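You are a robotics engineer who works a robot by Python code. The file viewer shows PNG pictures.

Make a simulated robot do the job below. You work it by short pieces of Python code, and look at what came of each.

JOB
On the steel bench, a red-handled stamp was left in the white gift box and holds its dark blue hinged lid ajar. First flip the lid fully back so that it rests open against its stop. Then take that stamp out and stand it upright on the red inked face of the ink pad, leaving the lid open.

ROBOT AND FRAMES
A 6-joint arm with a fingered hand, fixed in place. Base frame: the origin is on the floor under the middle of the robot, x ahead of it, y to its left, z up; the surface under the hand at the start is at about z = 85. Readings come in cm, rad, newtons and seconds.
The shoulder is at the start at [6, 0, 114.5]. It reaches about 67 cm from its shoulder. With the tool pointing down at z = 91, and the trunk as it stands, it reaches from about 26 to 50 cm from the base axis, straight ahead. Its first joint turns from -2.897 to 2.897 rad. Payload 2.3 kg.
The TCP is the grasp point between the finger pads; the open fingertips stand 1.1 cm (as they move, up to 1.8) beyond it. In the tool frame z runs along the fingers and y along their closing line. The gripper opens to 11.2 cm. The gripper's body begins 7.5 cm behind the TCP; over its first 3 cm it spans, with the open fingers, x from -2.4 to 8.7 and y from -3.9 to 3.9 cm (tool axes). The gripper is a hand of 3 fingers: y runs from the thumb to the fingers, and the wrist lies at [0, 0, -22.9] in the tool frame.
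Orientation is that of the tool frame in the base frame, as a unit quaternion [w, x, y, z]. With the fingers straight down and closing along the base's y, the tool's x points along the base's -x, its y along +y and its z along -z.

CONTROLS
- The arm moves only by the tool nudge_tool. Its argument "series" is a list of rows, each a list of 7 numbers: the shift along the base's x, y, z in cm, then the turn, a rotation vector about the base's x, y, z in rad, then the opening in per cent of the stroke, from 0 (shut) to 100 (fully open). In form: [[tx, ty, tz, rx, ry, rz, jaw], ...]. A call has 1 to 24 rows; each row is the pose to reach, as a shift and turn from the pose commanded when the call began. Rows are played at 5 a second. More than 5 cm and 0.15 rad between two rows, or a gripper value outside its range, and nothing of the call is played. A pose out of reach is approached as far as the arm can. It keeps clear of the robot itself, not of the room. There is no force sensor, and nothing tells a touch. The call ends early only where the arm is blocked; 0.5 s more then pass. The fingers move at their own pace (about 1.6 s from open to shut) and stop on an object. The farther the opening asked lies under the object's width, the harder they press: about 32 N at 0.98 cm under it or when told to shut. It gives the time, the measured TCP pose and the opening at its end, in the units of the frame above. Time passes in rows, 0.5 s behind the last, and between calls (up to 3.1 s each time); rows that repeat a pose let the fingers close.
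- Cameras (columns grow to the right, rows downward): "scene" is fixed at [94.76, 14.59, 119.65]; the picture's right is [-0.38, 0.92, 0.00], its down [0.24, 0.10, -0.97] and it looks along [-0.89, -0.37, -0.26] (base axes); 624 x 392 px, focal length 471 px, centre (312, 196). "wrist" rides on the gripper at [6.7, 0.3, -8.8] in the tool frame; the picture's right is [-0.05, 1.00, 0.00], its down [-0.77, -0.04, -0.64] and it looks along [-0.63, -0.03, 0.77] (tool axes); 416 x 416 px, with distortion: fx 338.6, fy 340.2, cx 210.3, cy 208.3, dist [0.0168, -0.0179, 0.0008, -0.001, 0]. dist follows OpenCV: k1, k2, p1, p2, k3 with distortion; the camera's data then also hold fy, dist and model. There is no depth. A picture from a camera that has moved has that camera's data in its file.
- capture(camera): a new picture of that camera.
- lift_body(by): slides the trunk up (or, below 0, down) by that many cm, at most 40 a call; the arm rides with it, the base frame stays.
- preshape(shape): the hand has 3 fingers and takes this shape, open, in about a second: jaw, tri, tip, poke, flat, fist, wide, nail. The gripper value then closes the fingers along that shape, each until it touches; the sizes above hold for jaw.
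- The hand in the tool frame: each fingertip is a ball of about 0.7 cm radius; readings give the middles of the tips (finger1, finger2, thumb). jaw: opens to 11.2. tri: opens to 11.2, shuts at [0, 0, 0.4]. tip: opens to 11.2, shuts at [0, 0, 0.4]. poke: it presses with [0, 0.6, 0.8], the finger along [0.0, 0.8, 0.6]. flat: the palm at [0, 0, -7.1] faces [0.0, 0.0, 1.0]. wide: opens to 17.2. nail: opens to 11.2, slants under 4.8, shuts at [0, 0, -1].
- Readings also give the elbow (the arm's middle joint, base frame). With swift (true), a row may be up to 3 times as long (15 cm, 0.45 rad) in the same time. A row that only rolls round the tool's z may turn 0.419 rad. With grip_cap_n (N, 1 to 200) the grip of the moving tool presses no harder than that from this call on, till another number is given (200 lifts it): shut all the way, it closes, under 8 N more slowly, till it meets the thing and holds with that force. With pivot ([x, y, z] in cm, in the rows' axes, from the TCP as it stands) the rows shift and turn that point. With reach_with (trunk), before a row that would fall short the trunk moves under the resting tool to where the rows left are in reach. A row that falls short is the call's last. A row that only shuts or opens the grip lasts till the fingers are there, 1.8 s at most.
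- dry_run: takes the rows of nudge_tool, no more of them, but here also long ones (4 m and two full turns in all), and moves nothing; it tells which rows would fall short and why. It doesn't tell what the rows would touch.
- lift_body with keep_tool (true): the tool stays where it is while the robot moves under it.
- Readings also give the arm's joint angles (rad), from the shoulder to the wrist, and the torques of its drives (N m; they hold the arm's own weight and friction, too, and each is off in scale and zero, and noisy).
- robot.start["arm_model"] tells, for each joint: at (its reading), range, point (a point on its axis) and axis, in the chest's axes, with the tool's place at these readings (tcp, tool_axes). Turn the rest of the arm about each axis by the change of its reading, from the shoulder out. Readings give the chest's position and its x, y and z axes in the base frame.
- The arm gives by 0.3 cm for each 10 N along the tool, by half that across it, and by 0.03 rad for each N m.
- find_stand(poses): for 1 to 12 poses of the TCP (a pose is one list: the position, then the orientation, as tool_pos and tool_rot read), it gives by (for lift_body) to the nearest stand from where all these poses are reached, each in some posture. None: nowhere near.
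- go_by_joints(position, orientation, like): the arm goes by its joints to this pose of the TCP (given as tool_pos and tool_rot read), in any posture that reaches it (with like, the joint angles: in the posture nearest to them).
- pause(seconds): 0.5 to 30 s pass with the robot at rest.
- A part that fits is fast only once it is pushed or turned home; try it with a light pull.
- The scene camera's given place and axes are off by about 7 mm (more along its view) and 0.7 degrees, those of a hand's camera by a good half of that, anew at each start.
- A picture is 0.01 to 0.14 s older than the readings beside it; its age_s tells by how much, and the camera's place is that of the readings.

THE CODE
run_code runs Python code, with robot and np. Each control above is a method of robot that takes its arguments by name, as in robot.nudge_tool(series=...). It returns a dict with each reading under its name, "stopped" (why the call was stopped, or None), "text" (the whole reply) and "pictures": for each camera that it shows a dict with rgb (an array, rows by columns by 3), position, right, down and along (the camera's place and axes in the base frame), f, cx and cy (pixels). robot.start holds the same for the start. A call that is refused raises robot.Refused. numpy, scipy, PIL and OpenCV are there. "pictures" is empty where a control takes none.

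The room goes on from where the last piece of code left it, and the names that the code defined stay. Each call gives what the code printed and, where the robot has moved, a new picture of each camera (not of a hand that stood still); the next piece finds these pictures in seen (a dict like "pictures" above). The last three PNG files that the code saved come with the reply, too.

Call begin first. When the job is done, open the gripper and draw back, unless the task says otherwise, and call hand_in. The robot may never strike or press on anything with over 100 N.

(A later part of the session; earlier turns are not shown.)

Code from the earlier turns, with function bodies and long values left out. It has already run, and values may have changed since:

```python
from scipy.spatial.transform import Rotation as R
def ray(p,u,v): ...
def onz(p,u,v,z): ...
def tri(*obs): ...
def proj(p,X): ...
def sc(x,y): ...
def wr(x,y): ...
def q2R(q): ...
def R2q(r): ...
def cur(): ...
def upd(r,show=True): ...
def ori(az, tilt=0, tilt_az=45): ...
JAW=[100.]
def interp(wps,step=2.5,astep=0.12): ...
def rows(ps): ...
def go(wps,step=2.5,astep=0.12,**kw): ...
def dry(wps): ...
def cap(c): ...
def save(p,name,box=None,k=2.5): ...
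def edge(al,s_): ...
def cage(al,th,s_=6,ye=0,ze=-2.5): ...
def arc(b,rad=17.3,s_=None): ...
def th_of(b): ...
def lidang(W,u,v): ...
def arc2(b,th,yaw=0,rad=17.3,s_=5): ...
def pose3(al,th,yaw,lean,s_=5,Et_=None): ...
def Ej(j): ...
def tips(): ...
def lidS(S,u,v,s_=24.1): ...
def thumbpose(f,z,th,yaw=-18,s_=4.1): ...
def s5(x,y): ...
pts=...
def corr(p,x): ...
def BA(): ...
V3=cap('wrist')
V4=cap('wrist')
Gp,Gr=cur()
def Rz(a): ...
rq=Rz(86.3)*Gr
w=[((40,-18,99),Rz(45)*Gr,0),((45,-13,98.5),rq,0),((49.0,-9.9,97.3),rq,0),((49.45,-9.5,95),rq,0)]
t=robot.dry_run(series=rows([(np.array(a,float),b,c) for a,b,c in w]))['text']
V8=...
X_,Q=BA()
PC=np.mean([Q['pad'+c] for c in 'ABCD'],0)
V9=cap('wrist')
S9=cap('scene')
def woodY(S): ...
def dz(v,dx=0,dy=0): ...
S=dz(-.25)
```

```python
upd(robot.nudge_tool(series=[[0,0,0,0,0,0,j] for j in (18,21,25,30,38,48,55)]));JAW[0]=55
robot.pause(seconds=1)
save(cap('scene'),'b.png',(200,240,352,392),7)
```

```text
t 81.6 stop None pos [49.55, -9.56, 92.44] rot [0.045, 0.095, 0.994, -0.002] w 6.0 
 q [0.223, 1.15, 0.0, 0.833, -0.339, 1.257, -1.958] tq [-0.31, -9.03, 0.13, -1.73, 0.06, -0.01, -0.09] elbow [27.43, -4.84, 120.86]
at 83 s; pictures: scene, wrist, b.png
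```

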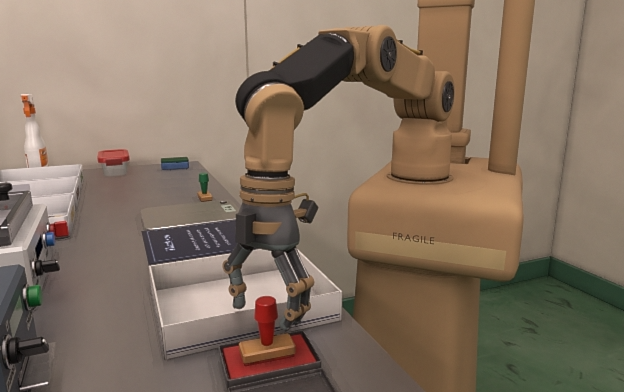

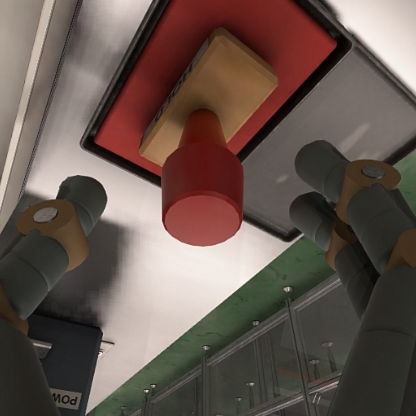

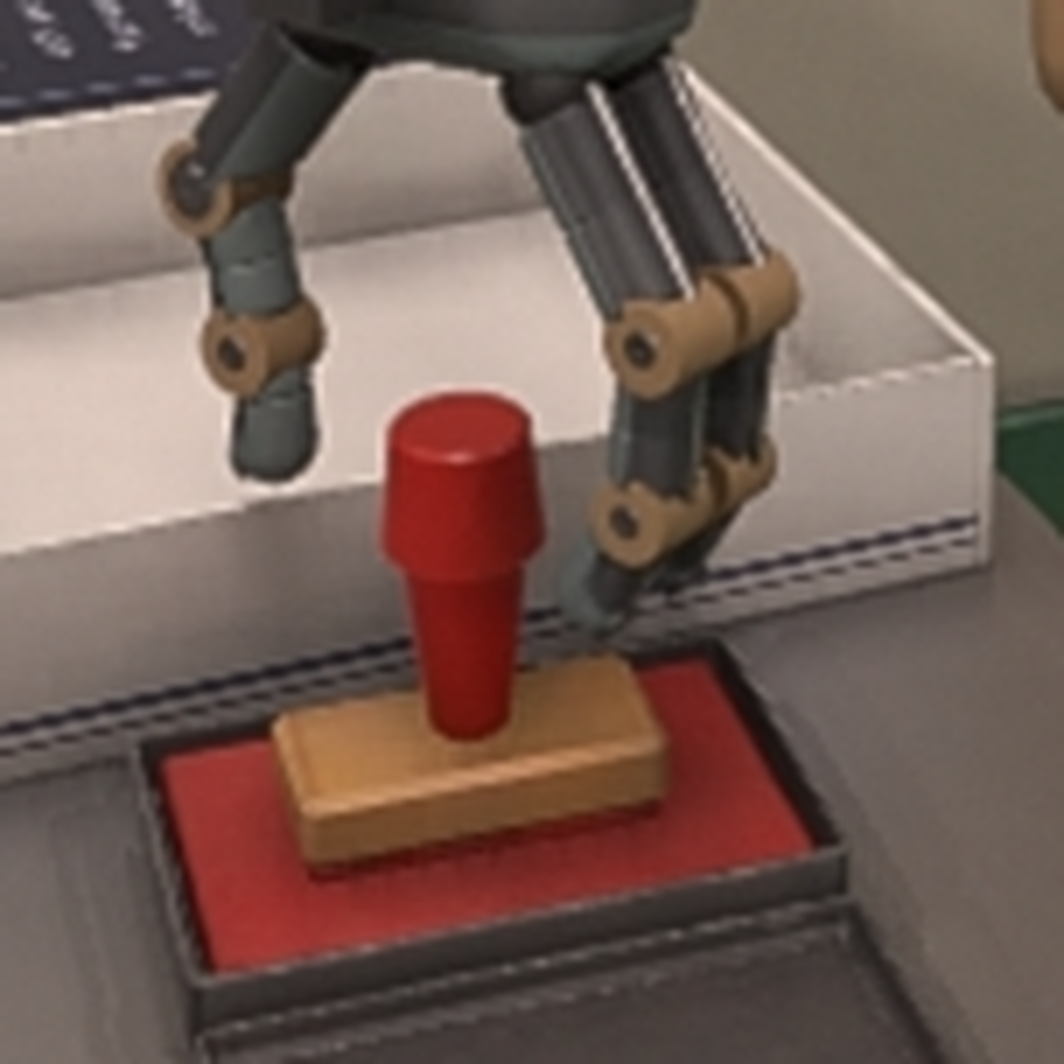

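```python
p,r=cur()
go([(p+[-.4,0,5],r,60),(p+[-2,0,10],r,80),((38,-10,112),ori(160,5,160),100)],step=1.5)
robot.pause(seconds=3)
Sf=cap('scene');save(Sf,'b.png',(120,172,360,392),5)
save(cap('wrist'),'a.png')
```

```text
t 86.6 stop None pos [37.92, -10.07, 112.12] rot [0.048, 0.17, 0.984, -0.009] w 11.13 
 q [0.304, 0.319, 0.0, 1.41, -0.468, 1.567, -1.993] tq [0.11, -6.47, 0.05, -1.58, -0.03, 0.04, -0.12] elbow [15.65, -3.1, 135.12]
at 90 s; pictures: scene, wrist, b.png, a.png
```

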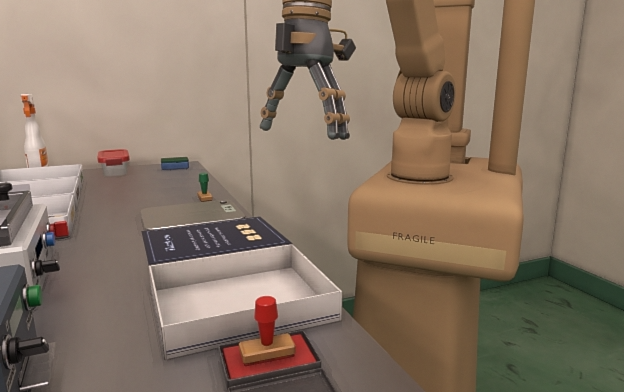

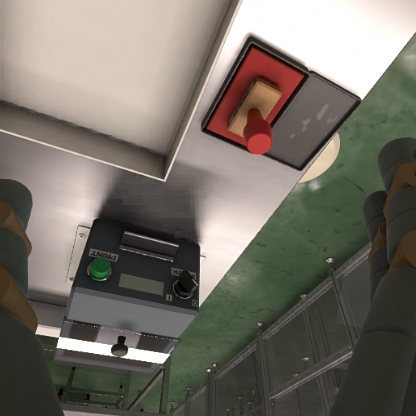

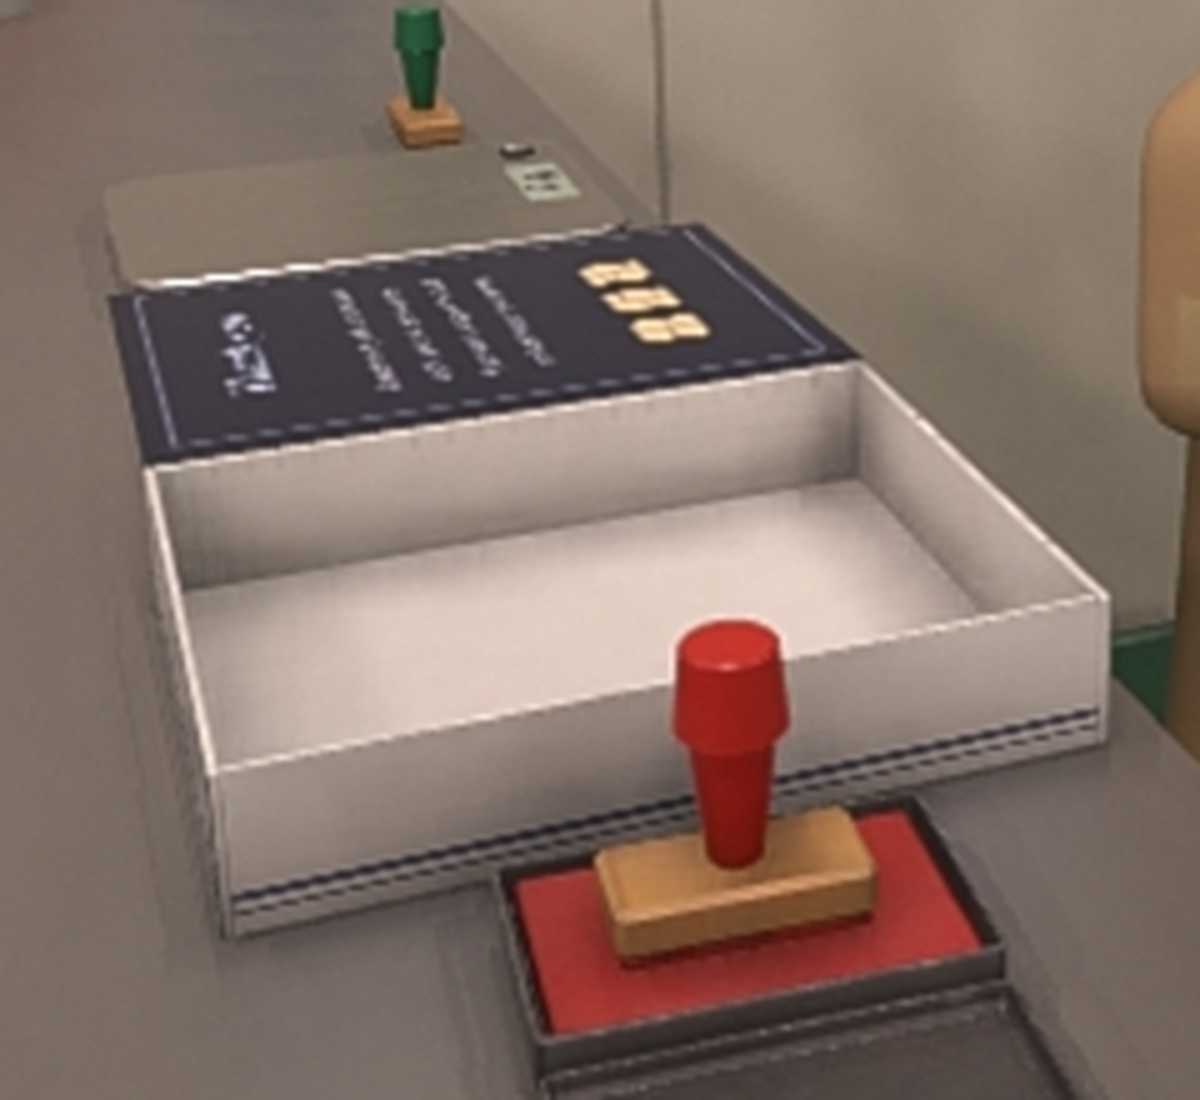

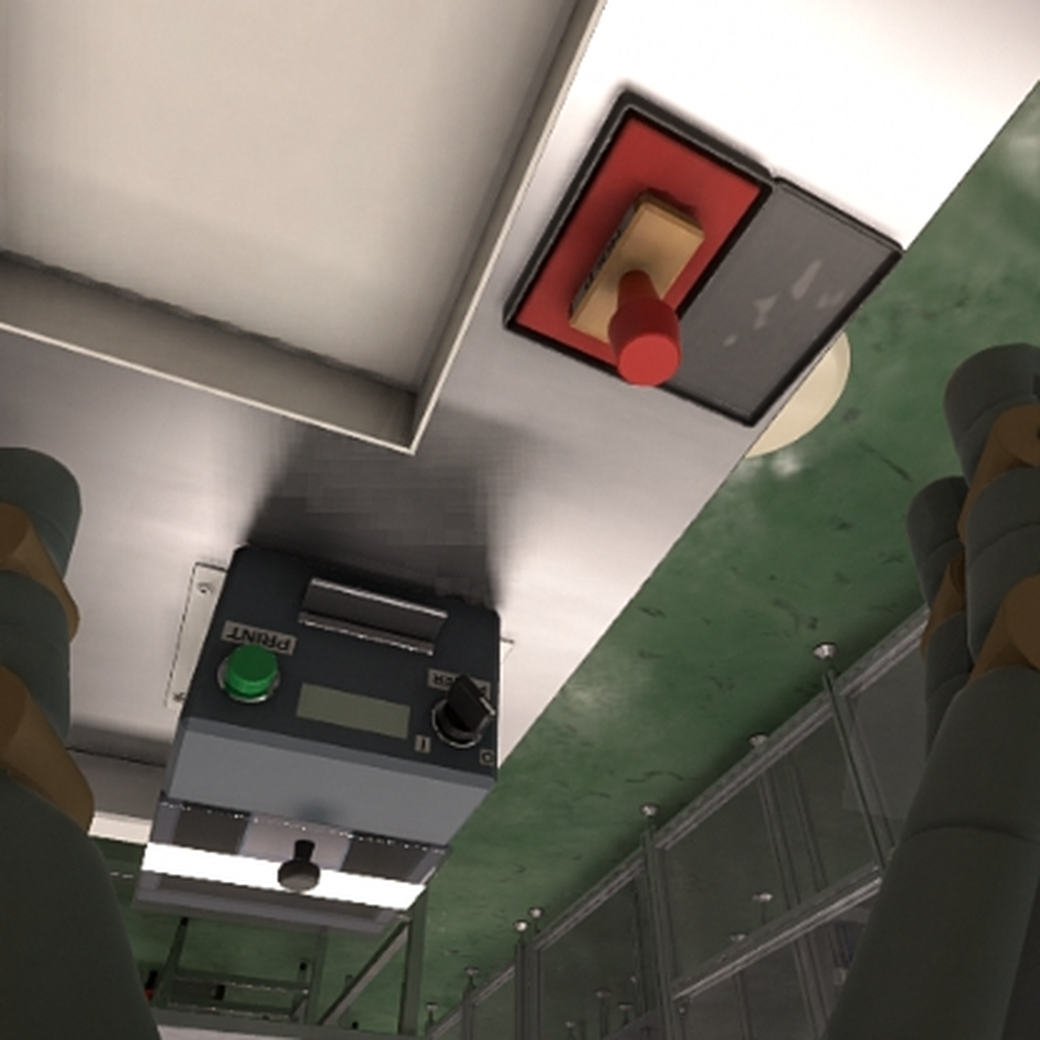

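Request:
hand_in()

```text
Handed in.
```

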